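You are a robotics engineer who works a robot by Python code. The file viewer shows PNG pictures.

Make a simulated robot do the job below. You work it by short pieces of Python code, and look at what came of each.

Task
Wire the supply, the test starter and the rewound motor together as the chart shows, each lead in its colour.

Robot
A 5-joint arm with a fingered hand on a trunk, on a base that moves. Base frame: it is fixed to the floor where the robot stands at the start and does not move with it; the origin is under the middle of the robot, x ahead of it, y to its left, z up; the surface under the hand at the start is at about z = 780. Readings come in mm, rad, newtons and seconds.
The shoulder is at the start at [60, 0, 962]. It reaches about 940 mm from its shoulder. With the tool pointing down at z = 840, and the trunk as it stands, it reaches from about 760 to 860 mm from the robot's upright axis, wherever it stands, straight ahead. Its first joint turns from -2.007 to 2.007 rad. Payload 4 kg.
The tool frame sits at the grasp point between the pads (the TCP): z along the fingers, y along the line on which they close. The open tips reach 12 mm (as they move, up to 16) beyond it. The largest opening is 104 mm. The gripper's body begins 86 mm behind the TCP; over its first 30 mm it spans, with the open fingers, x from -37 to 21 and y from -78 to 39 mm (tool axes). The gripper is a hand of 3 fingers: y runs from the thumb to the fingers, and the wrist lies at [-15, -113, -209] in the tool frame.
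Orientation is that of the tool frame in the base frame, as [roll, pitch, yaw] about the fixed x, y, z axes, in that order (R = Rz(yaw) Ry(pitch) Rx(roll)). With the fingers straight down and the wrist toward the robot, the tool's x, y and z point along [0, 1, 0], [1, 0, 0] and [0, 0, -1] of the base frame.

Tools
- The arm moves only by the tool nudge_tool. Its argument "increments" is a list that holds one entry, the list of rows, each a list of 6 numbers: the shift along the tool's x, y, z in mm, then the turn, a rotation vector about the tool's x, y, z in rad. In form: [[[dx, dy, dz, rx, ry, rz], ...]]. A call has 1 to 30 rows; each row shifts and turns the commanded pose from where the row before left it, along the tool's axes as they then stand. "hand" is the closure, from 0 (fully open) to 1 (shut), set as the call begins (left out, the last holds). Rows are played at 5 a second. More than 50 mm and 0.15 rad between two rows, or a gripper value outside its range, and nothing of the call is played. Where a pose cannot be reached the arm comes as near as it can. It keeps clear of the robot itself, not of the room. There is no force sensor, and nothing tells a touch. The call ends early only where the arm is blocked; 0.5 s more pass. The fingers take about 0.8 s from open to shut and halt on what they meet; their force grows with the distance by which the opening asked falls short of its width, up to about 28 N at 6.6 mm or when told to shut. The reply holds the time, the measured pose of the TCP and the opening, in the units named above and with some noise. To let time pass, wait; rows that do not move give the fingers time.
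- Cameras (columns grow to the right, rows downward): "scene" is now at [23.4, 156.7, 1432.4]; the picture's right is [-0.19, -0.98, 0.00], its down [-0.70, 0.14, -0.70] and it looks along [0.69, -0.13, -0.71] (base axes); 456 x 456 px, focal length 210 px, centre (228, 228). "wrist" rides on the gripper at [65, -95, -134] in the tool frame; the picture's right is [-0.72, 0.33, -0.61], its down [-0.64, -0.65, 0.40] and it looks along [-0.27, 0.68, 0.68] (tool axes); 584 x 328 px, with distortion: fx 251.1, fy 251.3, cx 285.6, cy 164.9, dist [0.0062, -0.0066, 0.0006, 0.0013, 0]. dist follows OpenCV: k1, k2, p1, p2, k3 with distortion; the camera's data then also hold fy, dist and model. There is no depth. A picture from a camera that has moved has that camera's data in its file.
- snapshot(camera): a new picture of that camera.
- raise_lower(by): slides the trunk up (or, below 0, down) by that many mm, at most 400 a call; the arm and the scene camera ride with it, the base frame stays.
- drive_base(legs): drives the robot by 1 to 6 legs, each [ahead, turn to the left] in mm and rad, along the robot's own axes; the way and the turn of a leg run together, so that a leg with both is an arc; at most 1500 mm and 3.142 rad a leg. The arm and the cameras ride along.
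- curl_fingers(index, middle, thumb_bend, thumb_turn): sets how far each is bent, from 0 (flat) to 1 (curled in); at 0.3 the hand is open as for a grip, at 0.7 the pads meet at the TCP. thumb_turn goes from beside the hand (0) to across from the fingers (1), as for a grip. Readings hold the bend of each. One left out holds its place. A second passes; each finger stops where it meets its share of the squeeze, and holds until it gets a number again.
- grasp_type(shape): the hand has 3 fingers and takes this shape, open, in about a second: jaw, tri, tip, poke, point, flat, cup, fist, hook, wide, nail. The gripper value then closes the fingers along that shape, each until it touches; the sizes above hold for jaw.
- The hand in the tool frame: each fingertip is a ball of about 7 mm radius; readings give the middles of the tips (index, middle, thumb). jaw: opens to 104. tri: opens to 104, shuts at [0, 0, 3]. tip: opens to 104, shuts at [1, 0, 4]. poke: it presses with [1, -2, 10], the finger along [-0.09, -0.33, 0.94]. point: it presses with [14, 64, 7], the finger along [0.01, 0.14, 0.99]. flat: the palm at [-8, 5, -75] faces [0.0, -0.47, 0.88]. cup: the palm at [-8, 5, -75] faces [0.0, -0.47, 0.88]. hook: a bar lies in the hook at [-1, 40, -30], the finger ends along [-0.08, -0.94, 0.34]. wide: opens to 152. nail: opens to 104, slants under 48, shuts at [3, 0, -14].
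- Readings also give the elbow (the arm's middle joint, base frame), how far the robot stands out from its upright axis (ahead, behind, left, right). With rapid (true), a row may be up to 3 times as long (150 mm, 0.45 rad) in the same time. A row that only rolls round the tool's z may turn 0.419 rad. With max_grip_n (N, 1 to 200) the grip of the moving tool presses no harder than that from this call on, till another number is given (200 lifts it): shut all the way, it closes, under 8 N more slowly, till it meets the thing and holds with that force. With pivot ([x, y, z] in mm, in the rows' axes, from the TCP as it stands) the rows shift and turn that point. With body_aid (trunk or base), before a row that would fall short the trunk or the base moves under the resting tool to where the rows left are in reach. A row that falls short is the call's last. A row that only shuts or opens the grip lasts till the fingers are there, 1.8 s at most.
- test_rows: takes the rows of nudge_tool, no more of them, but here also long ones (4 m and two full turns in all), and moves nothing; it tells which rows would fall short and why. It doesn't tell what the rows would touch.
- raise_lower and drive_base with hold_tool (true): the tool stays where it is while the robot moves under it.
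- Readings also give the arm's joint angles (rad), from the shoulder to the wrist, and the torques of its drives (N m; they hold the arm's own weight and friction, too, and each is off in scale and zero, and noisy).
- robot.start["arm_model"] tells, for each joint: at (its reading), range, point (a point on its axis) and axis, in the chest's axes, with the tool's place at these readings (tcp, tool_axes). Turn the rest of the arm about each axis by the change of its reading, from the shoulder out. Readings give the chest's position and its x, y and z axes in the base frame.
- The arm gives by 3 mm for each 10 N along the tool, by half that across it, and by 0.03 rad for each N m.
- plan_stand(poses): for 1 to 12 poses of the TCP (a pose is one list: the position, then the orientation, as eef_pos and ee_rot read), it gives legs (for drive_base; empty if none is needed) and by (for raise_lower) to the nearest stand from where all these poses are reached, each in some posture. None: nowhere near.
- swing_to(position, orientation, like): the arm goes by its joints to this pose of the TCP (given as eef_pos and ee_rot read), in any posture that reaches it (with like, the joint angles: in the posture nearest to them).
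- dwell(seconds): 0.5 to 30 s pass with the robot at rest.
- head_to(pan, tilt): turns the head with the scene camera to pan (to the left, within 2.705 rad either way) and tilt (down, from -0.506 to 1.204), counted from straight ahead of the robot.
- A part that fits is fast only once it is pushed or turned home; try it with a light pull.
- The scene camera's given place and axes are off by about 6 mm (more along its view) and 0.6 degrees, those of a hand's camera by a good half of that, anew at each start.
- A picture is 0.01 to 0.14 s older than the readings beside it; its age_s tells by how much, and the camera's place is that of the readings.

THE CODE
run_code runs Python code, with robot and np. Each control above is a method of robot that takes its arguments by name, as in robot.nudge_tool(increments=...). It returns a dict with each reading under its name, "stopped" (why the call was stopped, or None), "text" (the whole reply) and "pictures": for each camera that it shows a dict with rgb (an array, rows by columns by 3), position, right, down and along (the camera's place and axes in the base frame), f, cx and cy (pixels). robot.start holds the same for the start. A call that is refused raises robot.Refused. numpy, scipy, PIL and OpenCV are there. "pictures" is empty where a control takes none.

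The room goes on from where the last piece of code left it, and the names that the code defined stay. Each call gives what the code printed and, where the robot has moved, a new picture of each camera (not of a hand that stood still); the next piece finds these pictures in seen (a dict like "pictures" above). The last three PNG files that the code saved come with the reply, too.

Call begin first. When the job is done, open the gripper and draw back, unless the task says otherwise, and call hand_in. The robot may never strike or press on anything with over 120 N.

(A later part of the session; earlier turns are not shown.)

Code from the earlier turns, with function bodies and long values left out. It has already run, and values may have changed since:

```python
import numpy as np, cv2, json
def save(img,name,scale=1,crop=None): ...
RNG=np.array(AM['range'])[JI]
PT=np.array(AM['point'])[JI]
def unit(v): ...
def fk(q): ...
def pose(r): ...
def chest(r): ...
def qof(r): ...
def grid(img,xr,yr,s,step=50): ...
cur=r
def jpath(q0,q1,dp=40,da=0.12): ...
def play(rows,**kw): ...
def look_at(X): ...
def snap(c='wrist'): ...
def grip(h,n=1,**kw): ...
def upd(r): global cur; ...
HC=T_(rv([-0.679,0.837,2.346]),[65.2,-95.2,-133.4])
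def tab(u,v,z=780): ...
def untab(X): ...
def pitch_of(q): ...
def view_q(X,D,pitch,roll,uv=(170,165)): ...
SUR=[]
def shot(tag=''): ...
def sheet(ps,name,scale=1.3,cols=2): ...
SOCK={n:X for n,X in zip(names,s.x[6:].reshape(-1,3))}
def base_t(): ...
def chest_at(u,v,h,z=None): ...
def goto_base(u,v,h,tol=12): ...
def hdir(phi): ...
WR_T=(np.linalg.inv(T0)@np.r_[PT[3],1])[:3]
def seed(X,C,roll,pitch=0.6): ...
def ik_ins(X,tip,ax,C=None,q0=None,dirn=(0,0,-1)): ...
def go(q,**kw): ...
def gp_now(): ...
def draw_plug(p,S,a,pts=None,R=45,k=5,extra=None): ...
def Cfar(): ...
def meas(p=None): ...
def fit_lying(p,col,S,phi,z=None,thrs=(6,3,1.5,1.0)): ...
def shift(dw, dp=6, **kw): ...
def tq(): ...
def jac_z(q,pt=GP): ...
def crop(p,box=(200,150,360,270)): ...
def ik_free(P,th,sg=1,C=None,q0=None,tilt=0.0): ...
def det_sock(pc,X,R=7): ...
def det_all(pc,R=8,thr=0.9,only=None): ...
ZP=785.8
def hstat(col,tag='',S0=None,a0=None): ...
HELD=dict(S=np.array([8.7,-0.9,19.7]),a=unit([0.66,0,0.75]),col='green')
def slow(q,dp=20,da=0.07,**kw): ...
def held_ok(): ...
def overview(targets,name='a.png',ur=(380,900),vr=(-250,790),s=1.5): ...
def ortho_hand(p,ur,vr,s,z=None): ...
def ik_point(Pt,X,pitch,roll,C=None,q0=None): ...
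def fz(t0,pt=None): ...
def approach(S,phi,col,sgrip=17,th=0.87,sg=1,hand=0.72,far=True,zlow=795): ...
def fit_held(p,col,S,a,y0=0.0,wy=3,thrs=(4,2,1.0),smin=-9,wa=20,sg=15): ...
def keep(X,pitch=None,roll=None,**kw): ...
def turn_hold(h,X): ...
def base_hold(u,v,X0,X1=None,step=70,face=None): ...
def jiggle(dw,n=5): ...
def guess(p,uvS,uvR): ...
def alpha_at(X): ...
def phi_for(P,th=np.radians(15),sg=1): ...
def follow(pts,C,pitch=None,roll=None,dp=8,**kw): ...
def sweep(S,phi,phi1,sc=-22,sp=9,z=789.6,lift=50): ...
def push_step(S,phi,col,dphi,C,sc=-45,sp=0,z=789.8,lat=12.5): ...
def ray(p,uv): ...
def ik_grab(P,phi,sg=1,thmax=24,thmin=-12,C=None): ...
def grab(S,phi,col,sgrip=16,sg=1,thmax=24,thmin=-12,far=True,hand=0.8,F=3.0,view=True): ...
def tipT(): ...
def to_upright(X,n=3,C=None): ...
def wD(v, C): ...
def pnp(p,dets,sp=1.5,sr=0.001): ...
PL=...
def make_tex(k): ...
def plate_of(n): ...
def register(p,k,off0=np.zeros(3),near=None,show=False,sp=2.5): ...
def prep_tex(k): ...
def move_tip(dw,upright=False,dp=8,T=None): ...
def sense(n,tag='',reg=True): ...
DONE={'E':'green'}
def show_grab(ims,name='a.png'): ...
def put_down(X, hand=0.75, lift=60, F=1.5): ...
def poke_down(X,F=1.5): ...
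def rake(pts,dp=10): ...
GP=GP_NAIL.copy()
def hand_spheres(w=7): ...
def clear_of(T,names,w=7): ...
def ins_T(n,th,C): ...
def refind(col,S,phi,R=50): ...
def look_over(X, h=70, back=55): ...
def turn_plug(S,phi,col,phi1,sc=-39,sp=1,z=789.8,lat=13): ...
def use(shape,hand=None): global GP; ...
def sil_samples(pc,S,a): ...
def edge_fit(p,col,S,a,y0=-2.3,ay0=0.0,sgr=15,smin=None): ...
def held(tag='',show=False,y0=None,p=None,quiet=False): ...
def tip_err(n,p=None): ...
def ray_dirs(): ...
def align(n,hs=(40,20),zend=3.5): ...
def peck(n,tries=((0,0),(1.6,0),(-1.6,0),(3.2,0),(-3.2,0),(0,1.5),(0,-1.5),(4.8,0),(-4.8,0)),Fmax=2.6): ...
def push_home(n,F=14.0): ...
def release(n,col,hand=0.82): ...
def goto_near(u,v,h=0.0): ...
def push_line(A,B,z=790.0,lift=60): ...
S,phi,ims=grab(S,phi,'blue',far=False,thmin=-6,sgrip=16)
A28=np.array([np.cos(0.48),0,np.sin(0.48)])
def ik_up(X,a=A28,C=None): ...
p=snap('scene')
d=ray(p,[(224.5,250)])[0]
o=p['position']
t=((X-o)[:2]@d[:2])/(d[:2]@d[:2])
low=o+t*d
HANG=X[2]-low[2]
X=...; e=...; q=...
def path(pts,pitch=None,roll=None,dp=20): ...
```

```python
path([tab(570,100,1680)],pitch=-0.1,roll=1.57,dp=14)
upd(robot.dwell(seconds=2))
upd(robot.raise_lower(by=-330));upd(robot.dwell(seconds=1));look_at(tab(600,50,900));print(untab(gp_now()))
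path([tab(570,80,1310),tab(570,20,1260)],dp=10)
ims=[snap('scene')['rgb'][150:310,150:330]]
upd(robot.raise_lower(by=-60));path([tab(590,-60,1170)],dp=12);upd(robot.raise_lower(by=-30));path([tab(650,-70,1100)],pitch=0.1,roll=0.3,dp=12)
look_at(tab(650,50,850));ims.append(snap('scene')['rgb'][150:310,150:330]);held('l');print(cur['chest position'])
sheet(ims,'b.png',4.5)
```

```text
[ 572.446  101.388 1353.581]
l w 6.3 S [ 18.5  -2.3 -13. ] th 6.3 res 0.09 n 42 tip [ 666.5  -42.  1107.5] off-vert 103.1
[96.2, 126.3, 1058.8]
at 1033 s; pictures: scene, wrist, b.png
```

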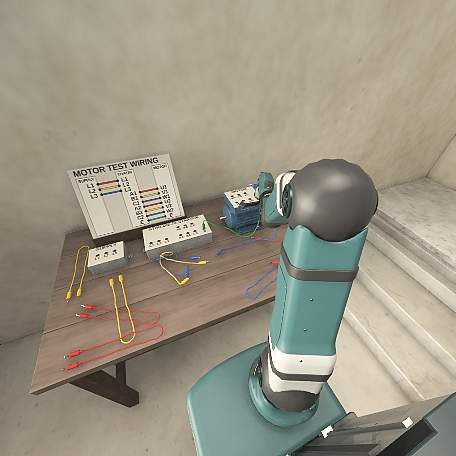

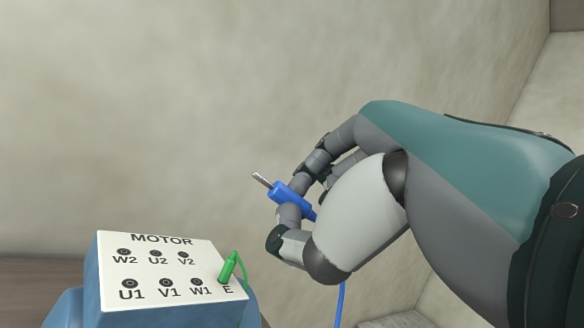

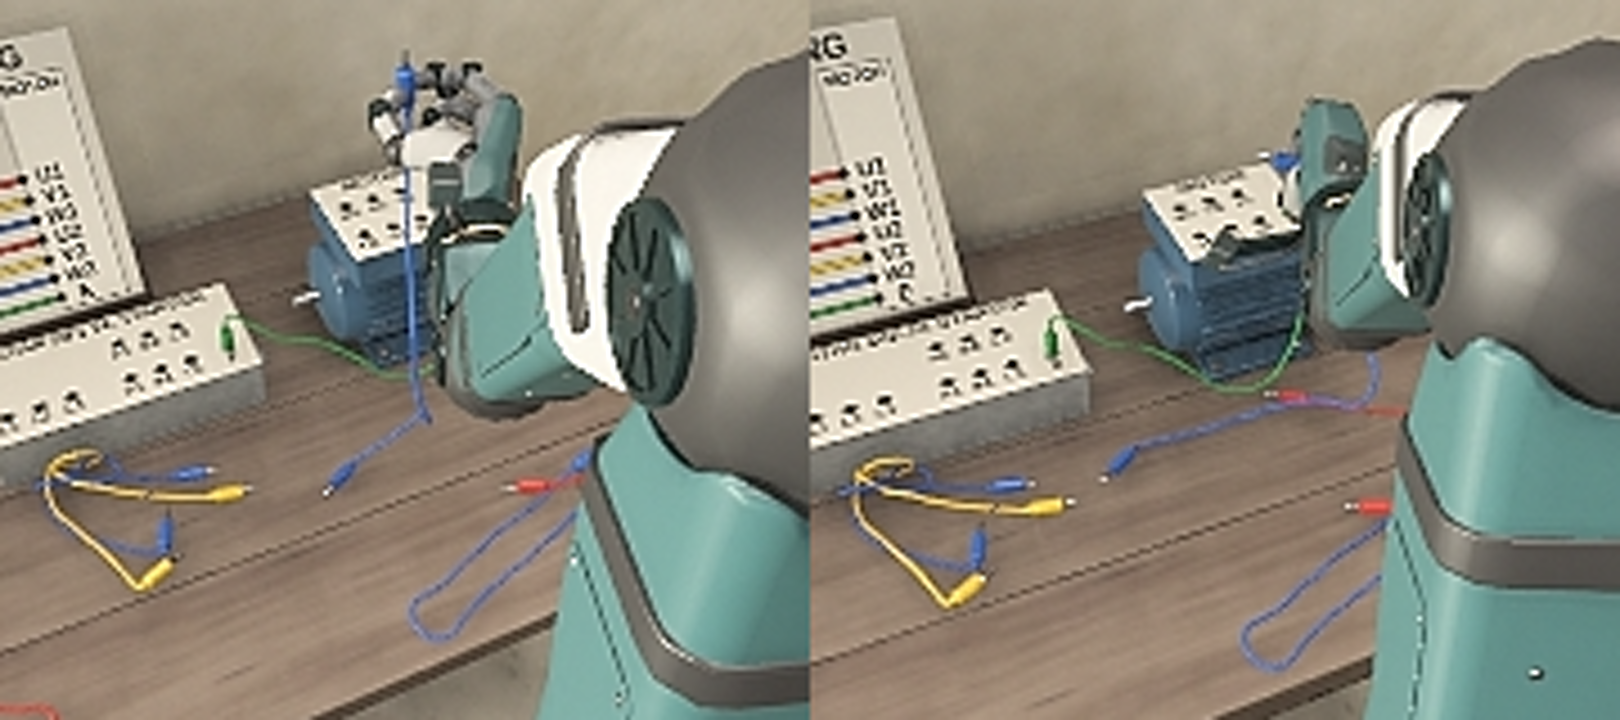

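```python
def to_upright(X,dp=20):
    q1,e=ik_ins(X,tipT(),HELD['a'],C=Cfar())
    if e>3: raise RuntimeError('ins short %.0f'%e)
    slow(q1,dp=dp);return q1
to_upright(tab(720,70,1030));upd(robot.dwell(seconds=0.5));held('b')
to_upright(SOCK['C2']+[0,0,90]);held('c');to_upright(SOCK['C2']+[0,0,55]);HELD['off']=np.zeros(3)
print(qof(cur),clear_of(ins_T('C2',np.arctan2(HELD['a'][2],HELD['a'][0]),Cfar())[0],['E'],22))
align('C2',hs=(45,25));ok=peck('C2');save(crop(shot(),(200,130,340,250)),'a.png',4)
```

```text
b w 6.3 S [ 18.5  -2.3 -13.3] th 5.4 res 0.05 n 50 tip [ 718.6   71.1 1030.7] off-vert 0.9
c w 6.3 S [ 18.5  -2.3 -13.3] th 5.3 res 0.06 n 50 tip [823.5 169.2 940.8] off-vert 0.4
[-0.054  0.846  1.747 -0.951 -1.517] {'E': 10.2}
45 w 6.3 S [ 18.6  -2.3 -13.2] th 5.5 res 0.04 n 50 tip [824.3 171.1 906.1] off-vert 0.4
   err [ 0.204 -0.716 54.598] cc 0.97 n 27662 off [ 0.622 -0.275 -1.235]
25 w 6.3 S [ 18.6  -2.3 -13.2] th 5.2 res 0.09 n 50 tip [824.7 170.2 896.3] off-vert 0.3
   err [ 0.129 -0.516 45.209] cc 0.96 n 22474 off [ 0.147  1.198 -0.669]
low w 6.3 S [ 18.6  -2.3 -13.2] th 5.5 res 0.08 n 49 tip [825.2 171.5 876.8] off-vert 0.4
   err [ 1.338  0.903 25.611] cc 0.92 n 5509 off [-0.068  0.781 -0.407]
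blocked (0, 0) 2.2/-0.3 -0.5/0.0 -1.3/-0.2 -2.4/2.3 -2.7/3.2
moved in grip [-0.113  0.083  2.301]
blocked (1.6, 0) 1.1/0.0 0.7/-0.1 -1.3/0.1 -2.2/0.9 -3.8/3.3 -3.8/3.2 -4.9/5.0
moved in grip [-0.38   0.241  7.991]
blocked (-1.6, 0) 3.0/4.1
moved in grip [ 15163.814 -10154.159  33328.628]
move_tip short 37084.3
STOPPED: stopped in row 8: the arm was blocked; the commanded pose is now the measured one
blocked (3.2, 0) 32068.4/0.0 32070.4/0.0 32047.1/0.1 32014.4/0.1 31979.9/0.1 31996.8/0.1 31951.9/0.2 31954.6/0.2 31918.7/0.2 31910.4/0.2 31877.0/0.2 31869.4/0.2
blocked (-3.2, 0) 32160.6/0.1 32134.5/0.1 32111.1/0.1 32092.2/0.1 32044.5/0.1 32015.1/0.2 31921.4/0.2 31921.4/0.2 31909.6/0.2 31915.1/0.2 31876.6/0.2 31829.4/0.3
blocked (0, 1.5) 32070.5/0.0 32079.3/0.1 32072.0/0.1 31981.1/0.1 31987.3/0.1 31954.9/0.2 31957.2/0.2 31929.1/0.2 31914.5/0.2 31879.3/0.2 31855.1/0.2 31828.0/0.2
blocked (0, -1.5) 32066.0/0.0 32016.4/0.1 32013.7/0.1 31989.6/0.1 31962.7/0.1 31886.9/0.1 31915.8/0.2 31887.5/0.2 31816.0/0.2 31811.5/0.2 31824.4/0.2 31825.1/0.3
blocked (4.8, 0) 32002.9/0.0 32005.3/0.1 32004.5/0.1 31947.5/0.1 31935.2/0.1 31917.0/0.1 31867.4/0.2 31859.1/0.2 31864.7/0.2 31836.7/0.2 31838.8/0.3 31855.4/0.3
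blocked (-4.8, 0) 32100.3/0.1 32020.1/0.1 32022.3/0.1 31983.7/0.1 31985.3/0.1 31965.6/0.1 31945.2/0.2 31907.1/0.2 31827.1/0.2 31797.7/0.2 31780.9/0.3 31786.9/0.3
at 1103 s; pictures: scene, wrist, a.png
```

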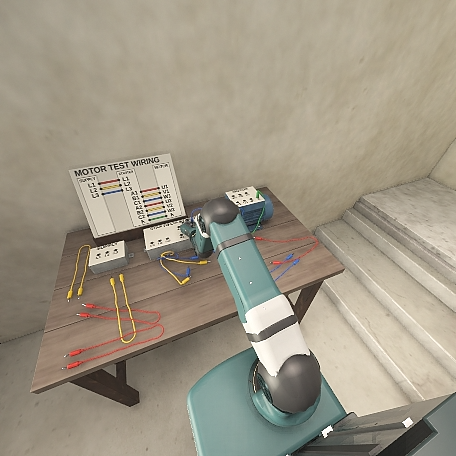

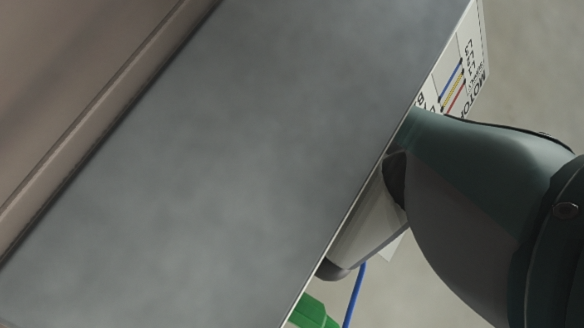

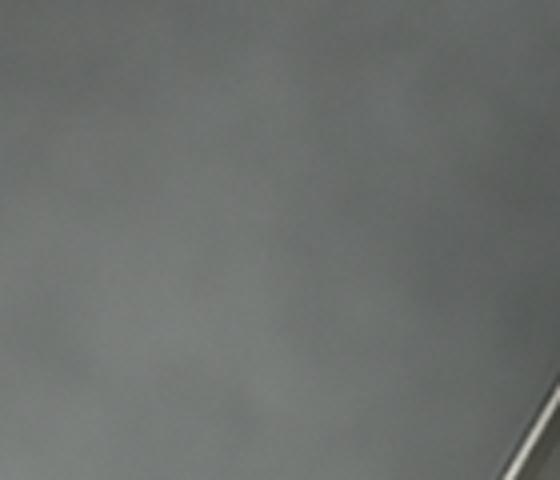

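```python
print(cur['text']);print('t0',HELD['t0'],'now',tq(),'Fz at grip',fz(HELD['t0'],GP))
T=pose(cur);print(untab(gp_now()),untab(T[:3,0]),untab(T[:3,2]),pitch_of(qof(cur)))
HELD.update(S=np.array([18.6,-2.3,-13.2]),a=np.array([np.cos(.095),0,np.sin(.095)]))
for k in range(3):
    shift([0,0,6],dp=6);print(untab(gp_now()),tq(),cur['width'])
```

```text
time_s: 1103.3
eef_pos: [839.5, -128.1, 857.9]
ee_rot: [3.115, 1.415, 2.18]
width: 3.6
shape: nail
bend: [0.73, 1.0, 1.0, 1.0]
fingertips: [[3.3, 13.1, -10.0], [-9.9, -2.1, -59.6], [3.0, -7.5, -17.4]]
joint angles: [-0.044, 1.007, 0.0, 1.693, 0.0, -1.007, -1.473]
joint torques: [3.62, -13.38, 0.65, 2.01, -0.04, 0.29, -0.18]
elbow: [446.8, 21.9, 1208.1]
joints allow a turn about the tool's z of: [0.175, -0.175]
trunk travel left (down, up): [-570.0, 420.0]
robot x, y, heading: [90.7, 125.4, -0.328]
stands out: [800.0, 286.0, 326.0, 326.0]
chest position: [97.9, 125.1, 1059.3]
chest axes: [[0.9472, -0.3206, -0.0011], [0.3206, 0.9472, -0.0005], [0.0012, 0.0001, 1.0]]
head pan, tilt: [-0.403, 0.757]
t0 [ -1.25 -19.12  -5.16  -0.99  -0.02] now [  3.62 -13.38   2.01   0.29  -0.18] Fz at grip 7.660499157572902
[821.529 168.565 857.646] [-0.126  0.09  -0.988] [ 0.819 -0.552 -0.155] 0.1223000000000003
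[820.528 164.121 858.248] [  8.87 -20.37  -2.19  -1.73  -0.41] 4.3
[821.834 163.086 858.934] [  5.27 -26.26  -5.91  -3.61  -0.44] 4.2
[820.608 165.291 863.648] [  3.63 -30.41  -7.5   -4.48  -0.5 ] 3.9
at 1106 s; pictures: scene, wrist
```

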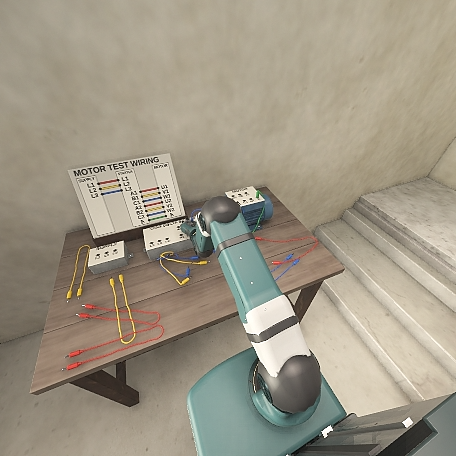

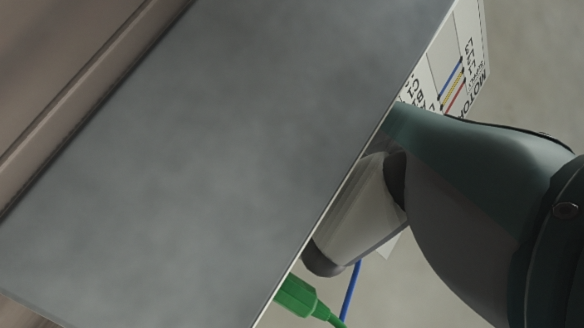

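```python
for k in range(8):
    shift([0,0,-2.0]);f_=fz(HELD['t0'],GP);print(round(f_,1),untab(gp_now()),tq())
    if f_>-2.5: break
grip(0.8,5);print(cur['width'],cur['fingertips'],tq(),untab(gp_now()))
shift([0,0,6]);print(tq())
im,w=release('C2','blue',hand=0.8);shift([0,0,25],dp=10);p=shot('chk');g=register(p,'st',near=SOCK['C2']);print(g['cc'],untab(g['off']),tq())
save(np.hstack([im,draw_plug(g['pc'],SOCK['C2'],np.array([0,0,-1.]),k=5,R=40)]),'a.png')
```

```text
-11.9 [820.61  165.292 863.819] [  1.81 -27.67  -6.53  -3.97  -0.3 ]
-8.3 [820.586 165.4   863.591] [  2.9  -25.03  -5.37  -3.15  -0.3 ]
-4.9 [820.621 165.308 863.191] [  2.76 -22.63  -3.76  -2.41  -0.21]
-0.8 [820.109 164.897 861.889] [  0.28 -19.44  -2.65  -1.48  -0.04]
20.8 [[2.3, 18.1, -13.2], [-8.6, -3.3, -47.5], [2.8, -18.0, -14.4]] [  1.72 -19.29  -3.68  -0.92  -0.06] [815.708 167.995 863.887]
[  2.03 -19.4   -4.46  -1.05  -0.05]
0.9564755425767113 [-0.053 -0.693 -1.163] [ -0.76 -17.97  -4.68  -0.9   -0.02]
at 1114 s; pictures: scene, wrist, a.png
```

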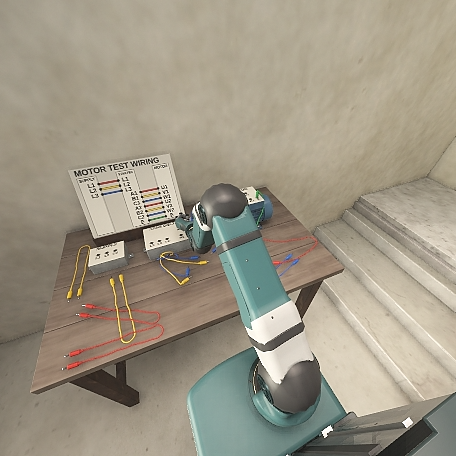

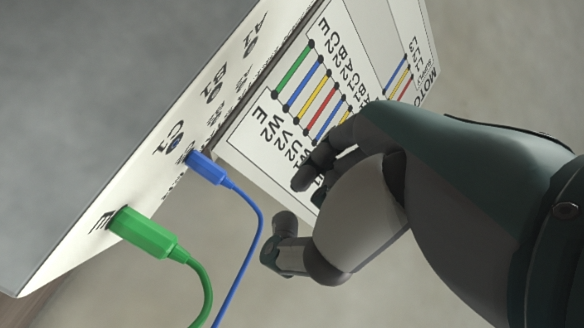

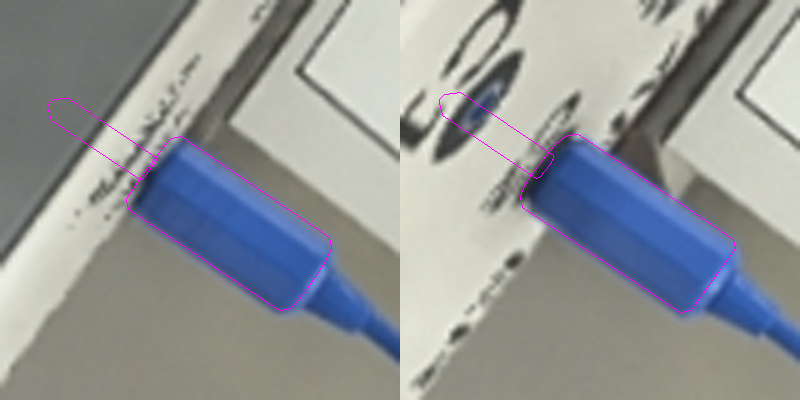

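```python
import inspect
class Stop(Exception): pass
DONE['C2']='blue'
def move_tip(dw,upright=False,dp=8,maxd=45):
    if np.linalg.norm(dw)>maxd: raise Stop('big move %s'%untab(dw))
    q0=qof(cur);C=chest(cur);F=C@fk(q0);X=(F@np.r_[tipT(),1])[:3]+dw
    a0=F[:3,:3]@HELD['a']
    dirn=np.array([0,0,-1.]) if upright else a0
    if np.degrees(np.arccos(np.clip(dirn@a0,-1,1)))>14: raise Stop('big tilt')
    q,e=ik_ins(X,tipT(),HELD['a'],C=C,q0=q0,dirn=dirn)
    if e>1.5: raise Stop('move_tip short %.1f'%e)
    r=play(jpath(q0,q,dp=dp,da=0.04))
    if r['stopped']: raise Stop('stopped')
    return r
def sense(n,tag='',reg=True,lim=4):
    upd(robot.dwell(seconds=0.5));p=shot(tag);S0,a0=HELD['S'].copy(),HELD['a'].copy();t_old=tipT();held(tag,p=p)
    if np.linalg.norm(tipT()-t_old)>lim:
        print('   fit jumped',np.linalg.norm(tipT()-t_old));HELD.update(S=S0,a=a0);raise Stop('fit jump')
    g=register(p,plate_of(n),near=SOCK[n],off0=HELD.get('off',np.zeros(3))) if reg else None
    if g is not None and g['cc']>0.7 and np.linalg.norm(g['off'])<6: T=g['T'];HELD['off']=g['off']*0.7;info='cc %.2f n %d off %s'%(g['cc'],g['n'],untab(g['off']))
    else: T=meas(p);T[:3,3]+=HELD.get('off',np.zeros(3));info='no reg'
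    e=(T@np.r_[tipT(),1])[:3]-SOCK[n];HELD['T']=T
    print('   err',untab(e),info);return e
def peck(n,tries=((0,0),(1.6,0),(-1.6,0),(0,1.5),(0,-1.5),(3.2,0),(-3.2,0))):
    d,l=ray_dirs();last=np.zeros(3);upd(robot.dwell(seconds=0.5));t0=tq();HELD['t0']=t0
    for a_,b_ in tries:
        o=d*a_+l*b_
        if np.any(o!=last): move_tip(o-last);last=o
        dz=0;log=[]
        for k in range(11):
            move_tip(np.array([0,0,-1.3]));dz+=1.3;f_=fz(t0,tipT());z=tip_err(n)[2];log.append('%.1f/%.1f'%(z,f_))
            if z<-5.5 and f_<6: print('in at',(a_,b_),' '.join(log),untab(tip_err(n)).round(1));return True
            if (f_>3.5 and z>-2.2) or f_>5.5: break
        print('blocked',(a_,b_),' '.join(log))
        if z<-3.5: print('deep but stiff: look');return None
        move_tip(np.array([0,0,dz]))
        if not held_ok(): return False
    return False
T=pose(cur);w=T[:3,2].copy();w[2]=0;w=unit(w)
shift(-w*30+[0,0,90],dp=20)
print(untab(gp_now()),qof(cur),pitch_of(qof(cur)),base_t())
look_at(tab(620,50,780))
p=snap('scene');save(p['rgb'],'s.png',2)
```

```text
[ 762.406  199.5   1016.804] [-0.099  0.531  2.007 -0.85  -1.482] 0.11730000000000018 [ 43.358 148.65    0.012]
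at 1117 s; pictures: scene, wrist, s.png
```

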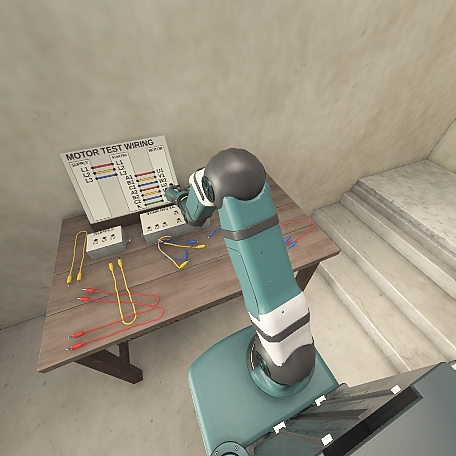

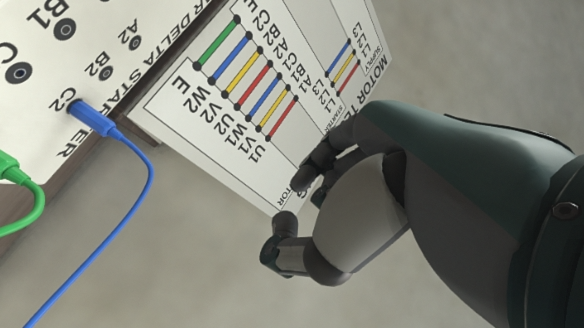

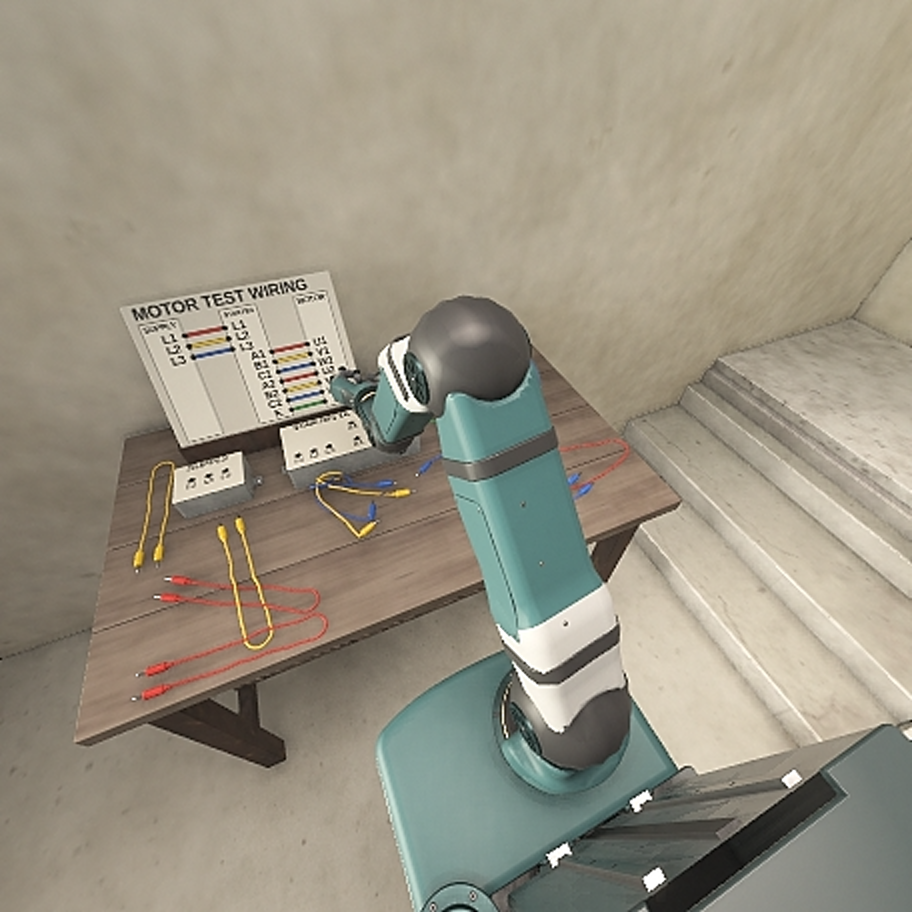

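```python
for i,p in enumerate(SUR):
    if p['tag']=='ov':
        q=qof(p['r']);print(i,q.round(2),round(pitch_of(q),2),untab(p['position']).round(0),untab(p['along']).round(2))
print(len(SUR)); print(RNG)
for k in PL: print(k,{a:b for a,b in PL[k].items() if a in('z','ur','vr','src','box')})
```

```text
66 [ 0.18  0.46  1.55  0.75 -0.  ] 1.19 [ 478.  521. 1157.] [ 0.27 -0.48 -0.84]
67 [ 0.51  0.65  1.17  0.86 -0.  ] 1.11 [ 431.  316. 1184.] [ 0.14 -0.6  -0.79]
90 [-0.03  0.73  1.41  0.36  0.08] 0.93 [ 551.  495. 1065.] [ 0.45 -0.57 -0.69]
138 [-1.19  0.43  1.59  0.65 -0.21] 1.1 [ 560.  239. 1149.] [ 0.56 -0.32 -0.76]
139 [-1.12  0.38  1.81  0.68  0.3 ] 1.3 [ 546.  219. 1117.] [ 0.23 -0.36 -0.91]
140 [-0.52  0.31  1.8   0.71  0.3 ] 1.25 [ 443.  -52. 1154.] [ 0.02 -0.46 -0.89]
146 [-0.55  0.42  1.71  0.64  0.3 ] 1.2 [ 476.  -61. 1133.] [ 0.07 -0.49 -0.87]
147 [-1.    0.39  1.85  0.63  0.5 ] 1.3 [ 549.  161. 1103.] [ 0.13 -0.36 -0.92]
191
[[-1.955  1.955]
 [-0.314  2.705]
 [ 0.035  2.566]
 [-2.007  2.007]
 [-3.002  3.002]]
st {'z': np.float64(850.5282994921754), 'ur': (725, 885), 'vr': (90, 412), 'src': [7, 8, 6, 5, 27, 30], 'box': (737, 868, 104, 395)}
mo {'z': np.float64(955.3861005296613), 'ur': (725, 875), 'vr': (-175, -5), 'src': [1, 2, 3, 4], 'box': (738, 861, -160, -19)}
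at 1117 s; pictures: none, as the robot has not moved
```

```python
for tg in [(tab(560,-120,780),340,1.25,0.3),(tab(620,150,780),340,1.3,0.4),(tab(600,450,780),340,1.2,0.4)]:
    q,e=view_q(*tg,(150,165));print(q.round(2),e,untab((Cfar()@fk(q))[:3,3]))
```

```text
[0.82 0.28 1.96 0.58 0.3 ] 4.0194366942304643e-13 [ 457.271 -175.993  950.771]
[0.3  0.26 2.   0.61 0.4 ] 2.604892696897332e-13 [555.828  49.267 949.043]
[-0.28  0.34  1.91  0.52  0.4 ] 1.2710574864626038e-13 [585.96  325.796 944.9  ]
at 1117 s; pictures: none, as the robot has not moved
```

```python
path([tab(680,260,1030)])
acc=overview([(tab(600,520,780),360,1.2,0.4),(tab(620,200,780),360,1.3,0.4),(tab(560,-120,780),360,1.25,0.3)][::1],ur=(380,900),vr=(-380,790),s=1.3)
sheet(SUR[-3:],'b.png',scale=1.3)
```

```text
at 1128 s; pictures: scene, wrist, a.png, b.png
```

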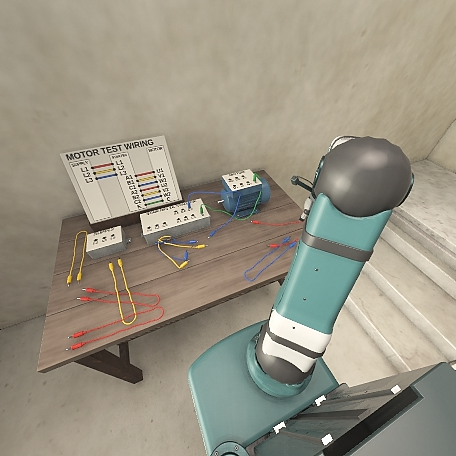

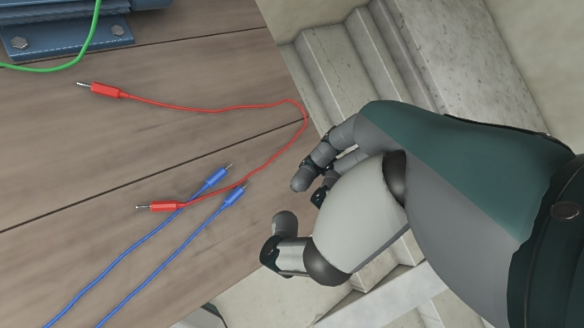

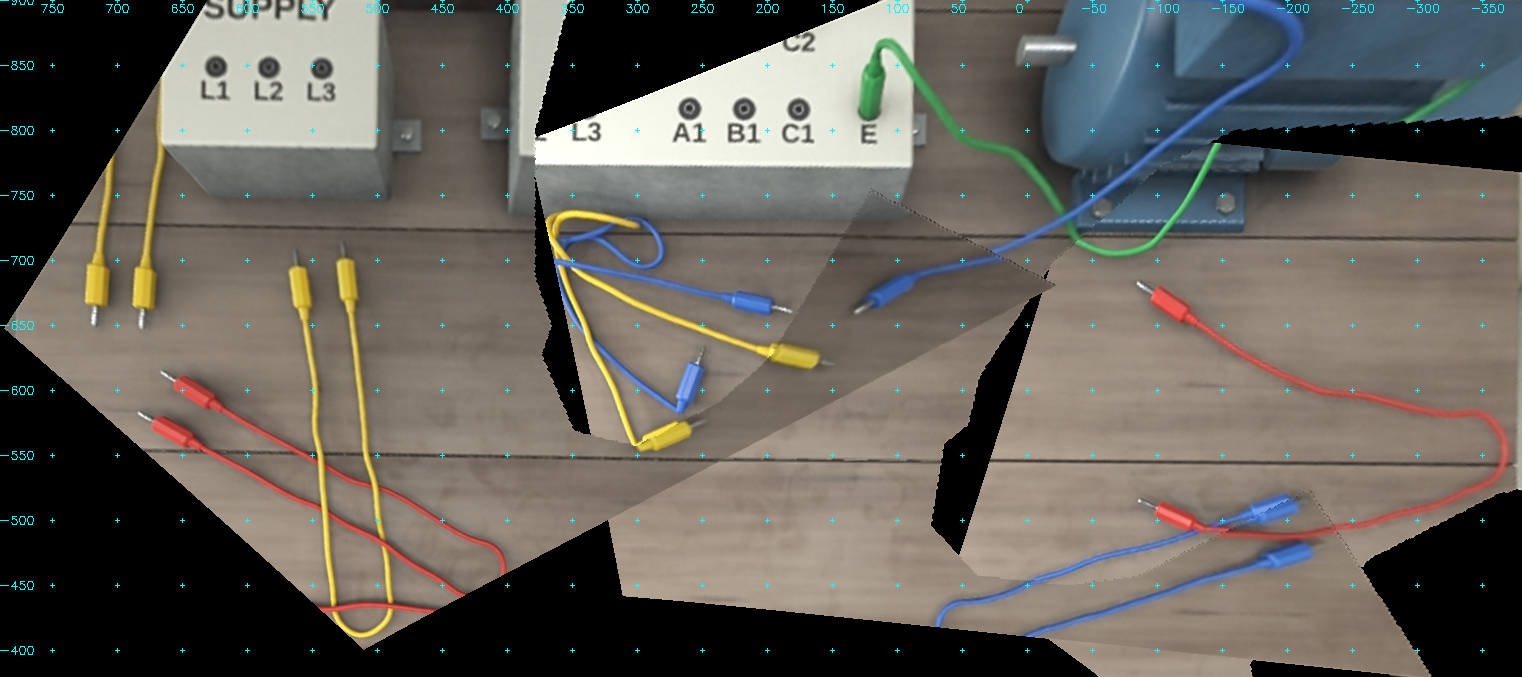

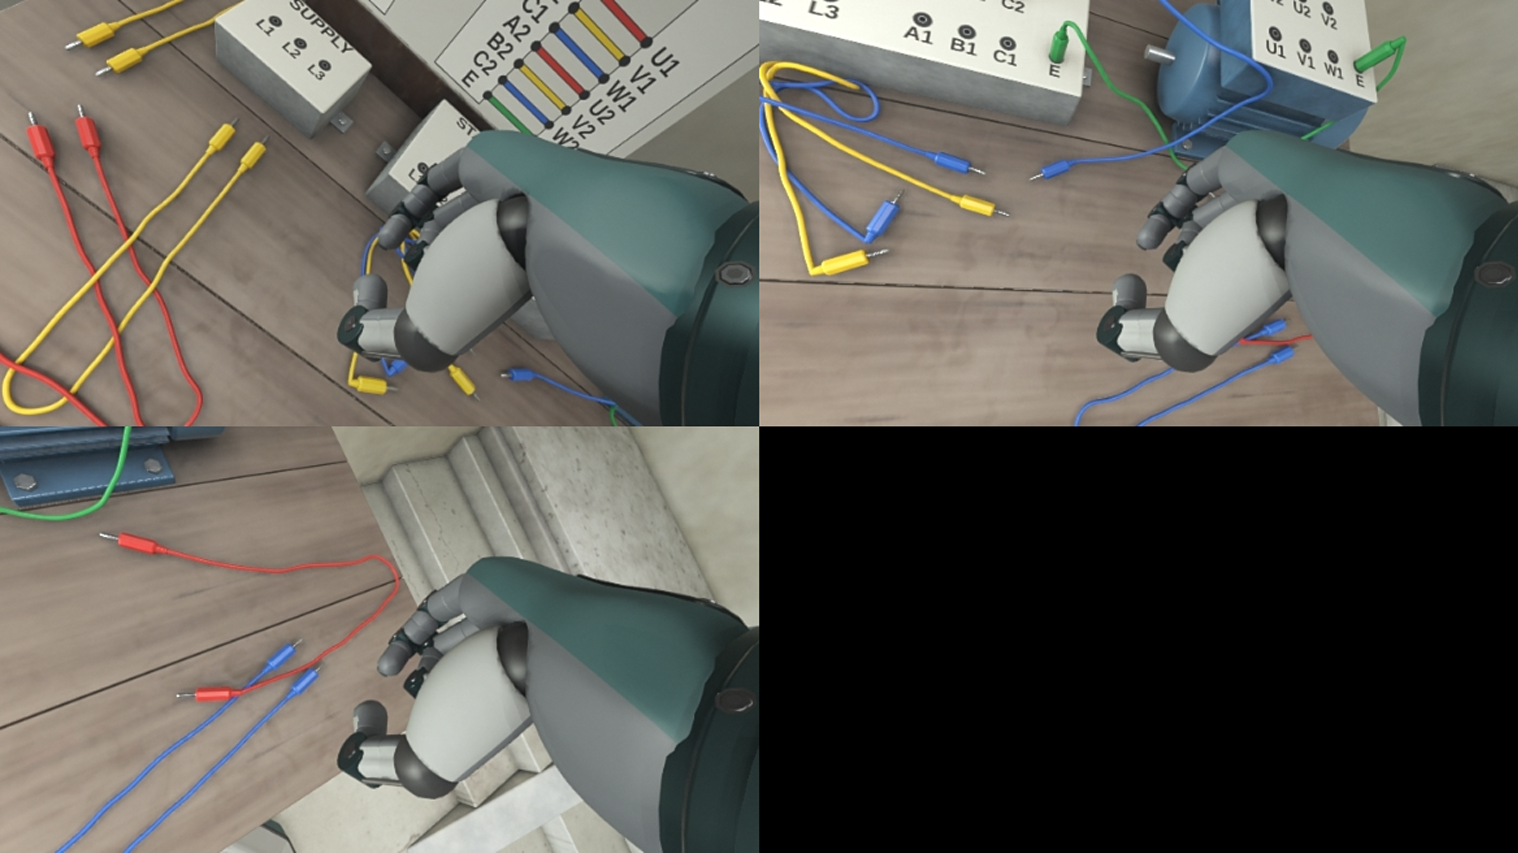

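```python
goto_base(40,520,0.0)
use('poke')
go(ik_free(tab(600,600,960),0))
look_over(tab(680,700,786),h=110,back=70)
p=shot('y2')
im=ortho_hand(p,(560,960),(560,800),2.5);save(grid(im,(560,960),(560,800),2.5,50),'a.png')
print(qof(cur),chest(cur)[2,3])
```

```text
base [ 31.901 522.244] -2.0053522829578894
[-0.176  0.576  1.737  0.178  0.005] 1059.8
at 1145 s; pictures: scene, wrist, a.png
```

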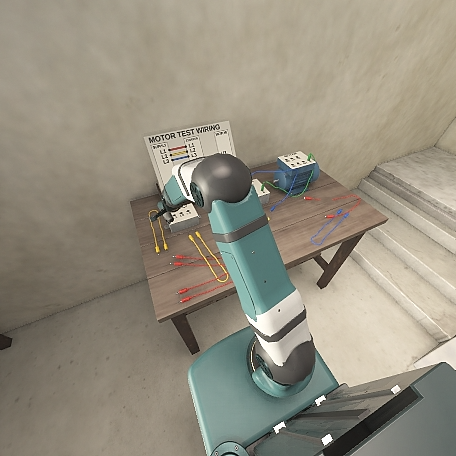

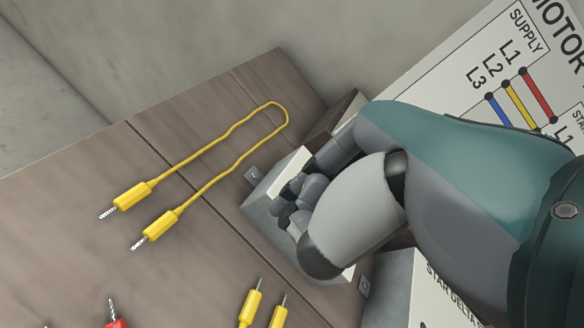

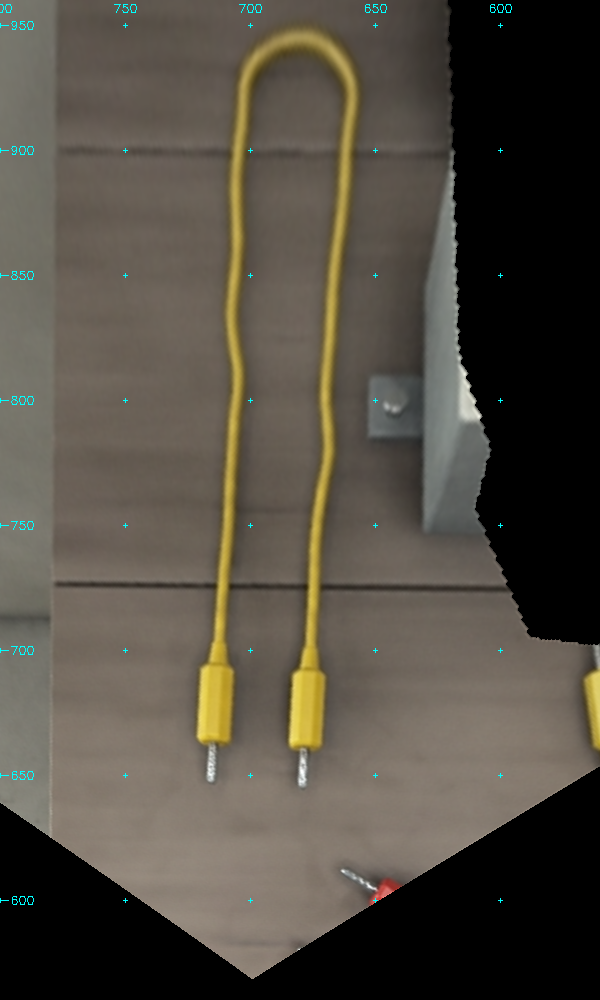

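```python
S,phi,im=fit_lying(p,'yellow',tab(664,715,ZP),np.radians(177),z=ZP)
S,phi,im2=turn_plug(S,phi,'yellow',np.radians(70))
p=SUR[-1];o=ortho_hand(p,(600,800),(620,800),3);save(grid(o,(600,800),(620,800),3,20),'a.png');save(im2,'b.png')
```

```text
fit yellow [662.918 714.339 785.8  ] phi 177.0 n 116 rms 0.24
plug yellow [697.461 768.874 785.8  ] phi 162.7 len 35.8 wid 13.9
fit yellow [681.959 773.863 785.8  ] phi 161.9 n 157 rms 0.22
at 1155 s; pictures: scene, wrist, a.png, b.png
```

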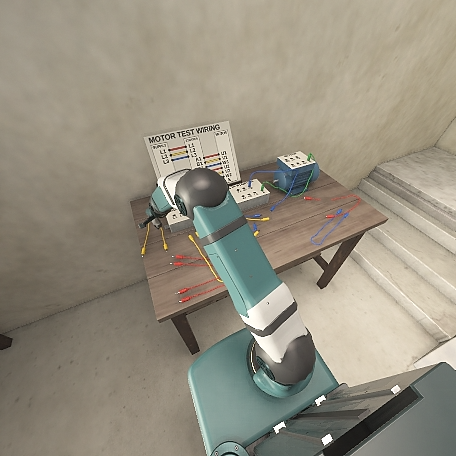

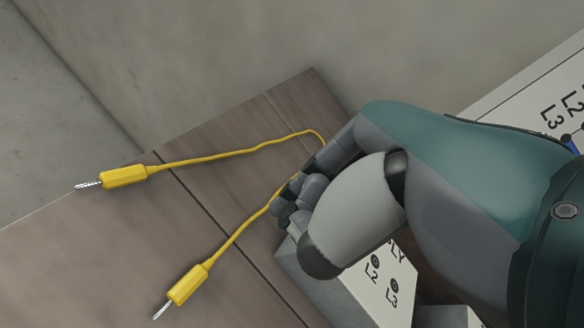

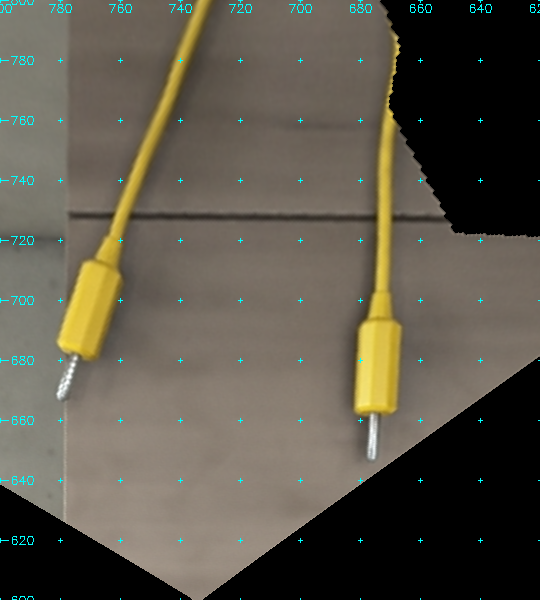

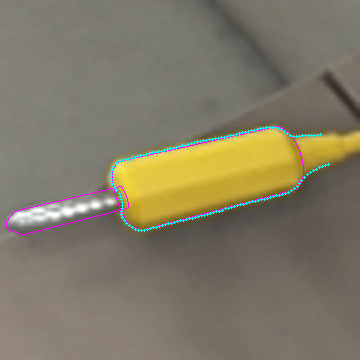

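```python
push_line(tab(720,786),tab(709,754),z=789.3)
look_over(tab(690,745,786))
S,phi,im=refind('yellow',tab(678,752,ZP),np.radians(162))
p=SUR[-1];o=ortho_hand(p,(600,800),(620,800),3);save(grid(o,(600,800),(620,800),3,20),'a.png')
for b in [(40,280),(120,340),(120,300),(140,260)]:
    C=chest_at(b[0],b[1],0)
    print(b,ik_grab(S-hdir(phi)*16,phi,1,24,-24,C=C))
```

```text
F -0.4 1.2
plug yellow [687.672 752.201 785.8  ] phi 158.9 len 36.2 wid 14.0
fit yellow [672.426 757.931 785.8  ] phi 158.9 n 135 rms 0.22
(40, 280) (array([-0.689,  1.1  ,  1.141,  0.148, -0.637]), {'th': np.float64(-24.0), 'skew': np.float64(-1.0), 'err': np.float64(0.0)})
(120, 340) (array([-0.696,  0.857,  1.653, -0.121, -0.637]), {'th': np.float64(-24.0), 'skew': np.float64(-0.6), 'err': np.float64(0.0)})
(120, 300) (array([-0.738,  0.914,  1.522, -0.032, -0.594]), {'th': np.float64(-22.1), 'skew': np.float64(-0.0), 'err': np.float64(0.0)})
(140, 260) (array([-0.796,  0.949,  1.437,  0.042, -0.517]), {'th': np.float64(-18.9), 'skew': np.float64(0.0), 'err': np.float64(0.0)})
at 1162 s; pictures: scene, wrist, a.png
```

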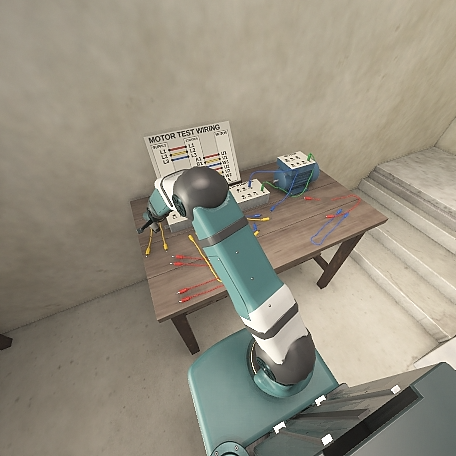

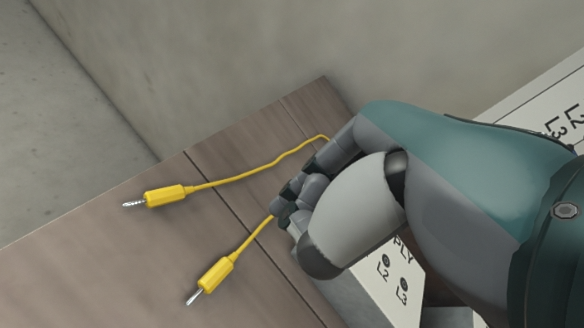

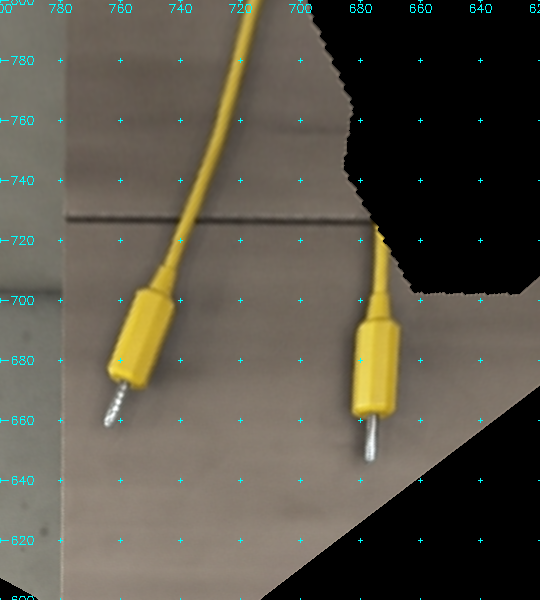

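```python
go(ik_free(tab(560,600,960),0))
use('nail',0.8)
goto_base(50,240,0.5)
print(ik_grab(S-hdir(phi)*16,phi,1,24,-24))
S,phi,ims=grab(S,phi,'yellow',thmin=-20)
show_grab(ims)
```

```text
base [ 50.132 240.544] 28.01763618189725
(array([-0.207,  1.157,  1.085,  0.146, -0.637]), {'th': np.float64(-24.0), 'skew': np.float64(-0.6), 'err': np.float64(0.0)})
fit yellow [672.899 757.596 785.8  ] phi 158.8 n 127 rms 0.24
{'th': np.float64(-20.0), 'skew': np.float64(-4.9), 'err': np.float64(0.0)}
touch z 788.1 F 3.7
w 10.0 8.2 [[3.8, 10.3, -13.9], [-8.5, -2.8, -58.2], [2.6, -12.1, -15.2]]
got w 8.2 S [ 19.3  -2.3 -19.5] th -17.3 res 0.16 n 51 tip [656.1 764.4 801.7] off-vert 87.2
at 1191 s; pictures: scene, wrist, a.png
```

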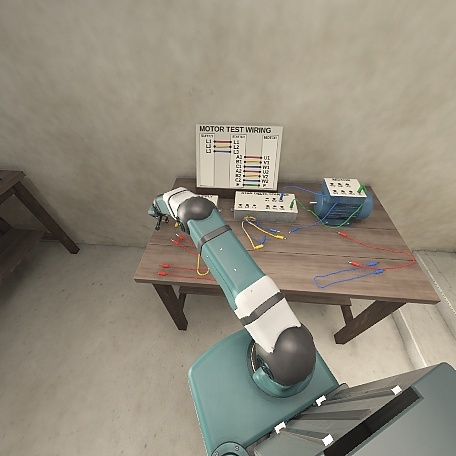

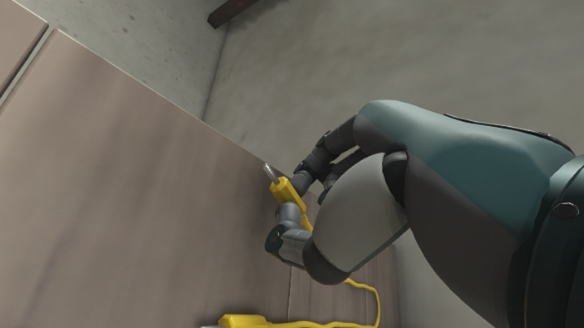

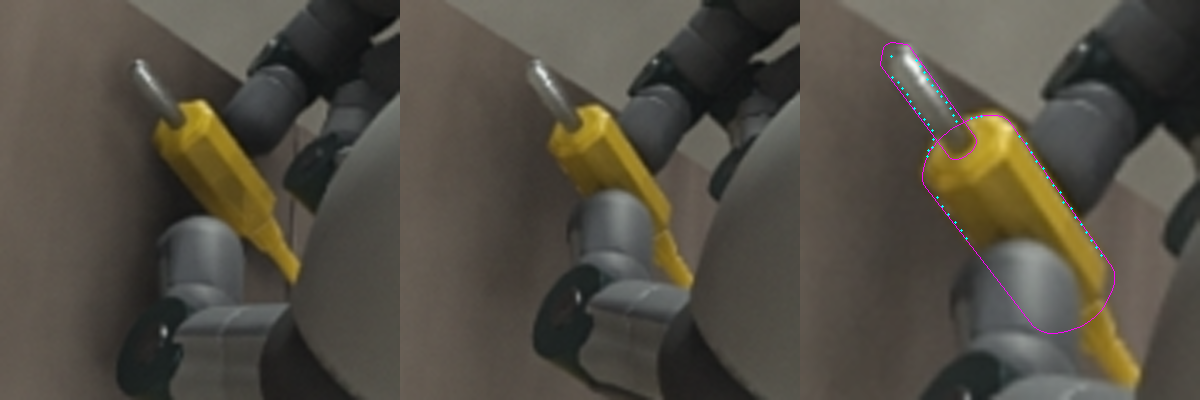

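```python
q0=qof(cur);print(pitch_of(q0),q0,(chest(cur)@np.r_[PT[1],1])[:3])
for X in [tab(700,730,900),tab(720,700,1050),tab(700,680,1200),tab(660,660,1380),tab(560,300,1380)]:
    print(untab(X),[round(ik_point(GP,X,pt,q0[4],Cfar())[1],1) for pt in (0.9,0.6,0.3,0.0,-0.3)], ik_up(X,HELD['a']))
```

```text
0.8523000000000001 [-0.199  1.133  1.061  0.229 -0.548] [ 190.258  218.35  1057.794]
[700. 730. 900.] [np.float64(0.0), np.float64(0.0), np.float64(0.0), np.float64(0.0), np.float64(0.0)] (array([-0.13 ,  0.988,  1.569, -0.747,  1.386]), np.float64(2.7570084152372513e-13))
[ 720.  700. 1050.] [np.float64(0.0), np.float64(0.0), np.float64(0.0), np.float64(0.0), np.float64(0.0)] (array([-0.082,  0.676,  1.633, -0.499,  1.386]), np.float64(4.014549115886079e-13))
[ 700.  680. 1200.] [np.float64(0.0), np.float64(0.0), np.float64(0.0), np.float64(0.0), np.float64(0.0)] (array([-0.073,  0.394,  1.621, -0.205,  1.386]), np.float64(4.896027753475105e-13))
[ 660.  660. 1380.] [np.float64(65.5), np.float64(0.0), np.float64(0.0), np.float64(0.0), np.float64(0.0)] (array([-0.08 ,  0.194,  1.386,  0.231,  1.386]), np.float64(3.668345977387851e-13))
[ 560.  300. 1380.] [np.float64(0.0), np.float64(0.0), np.float64(26.1), np.float64(55.5), np.float64(51.4)] (array([ 0.483, -0.304,  1.815,  0.416,  1.368]), np.float64(51.76169991335842))
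at 1191 s; pictures: none, as the robot has not moved
```

```python
path([tab(700,735,880),tab(725,705,1000)],dp=14);print(cur['width'])
path([tab(720,690,1150)],pitch=0.7,dp=16);print(cur['width'])
look_at(tab(680,650,950));a=snap('scene')
path([tab(680,680,1280),tab(660,670,1385)],pitch=0.55,dp=16);print(cur['width'])
upd(robot.dwell(seconds=1.5));look_at(tab(660,650,1050));b=snap('scene')
save(np.hstack([a['rgb'],b['rgb']]),'a.png',1.6)
```

```text
7.6
7.2
7.6
at 1205 s; pictures: scene, wrist, a.png
```

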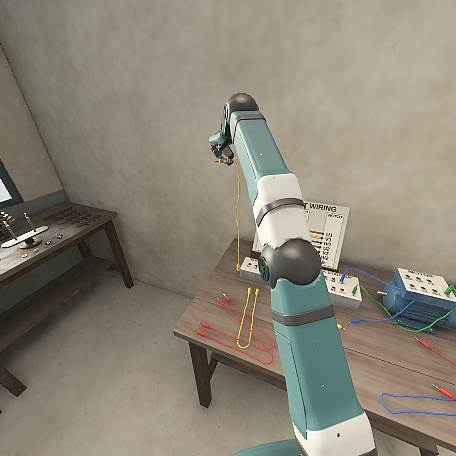

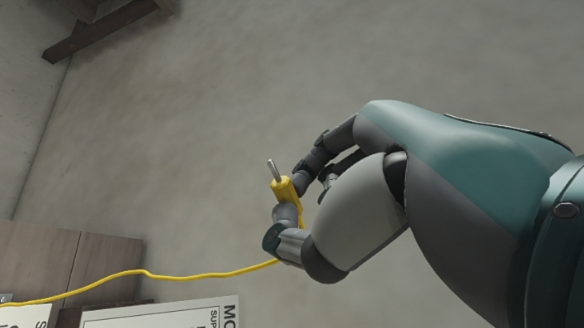

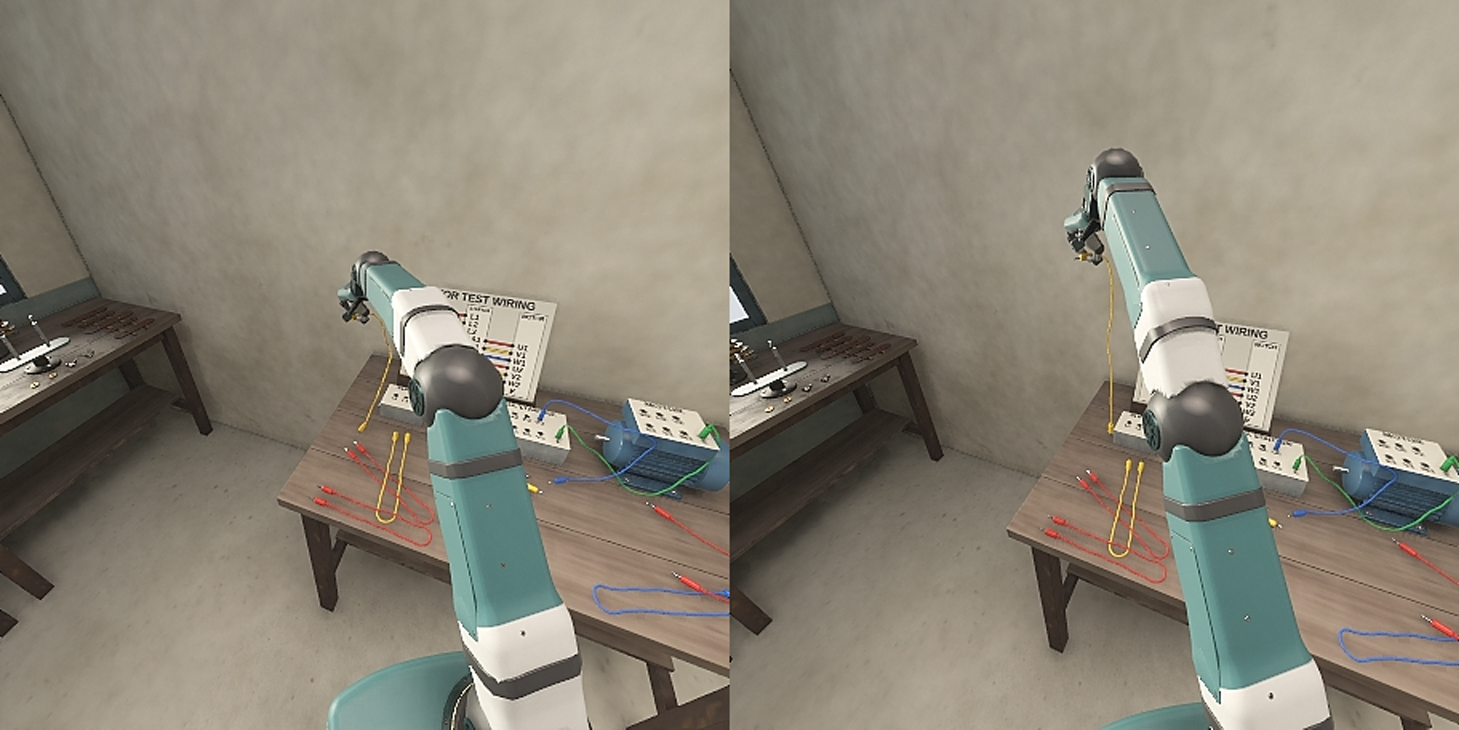

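```python
path([tab(610,660,1410),tab(590,520,1410),tab(575,360,1410),tab(550,200,1405)],pitch=0.65,dp=14);print(cur['width'])
upd(robot.dwell(seconds=2));look_at(tab(560,100,1000))
b=snap('scene');save(b['rgb'],'a.png',2);print(qof(cur),untab(gp_now()))
```

```text
7.9
[ 0.648 -0.178  1.372  1.028 -0.552] [ 550.766  199.531 1404.514]
at 1220 s; pictures: scene, wrist, a.png
```

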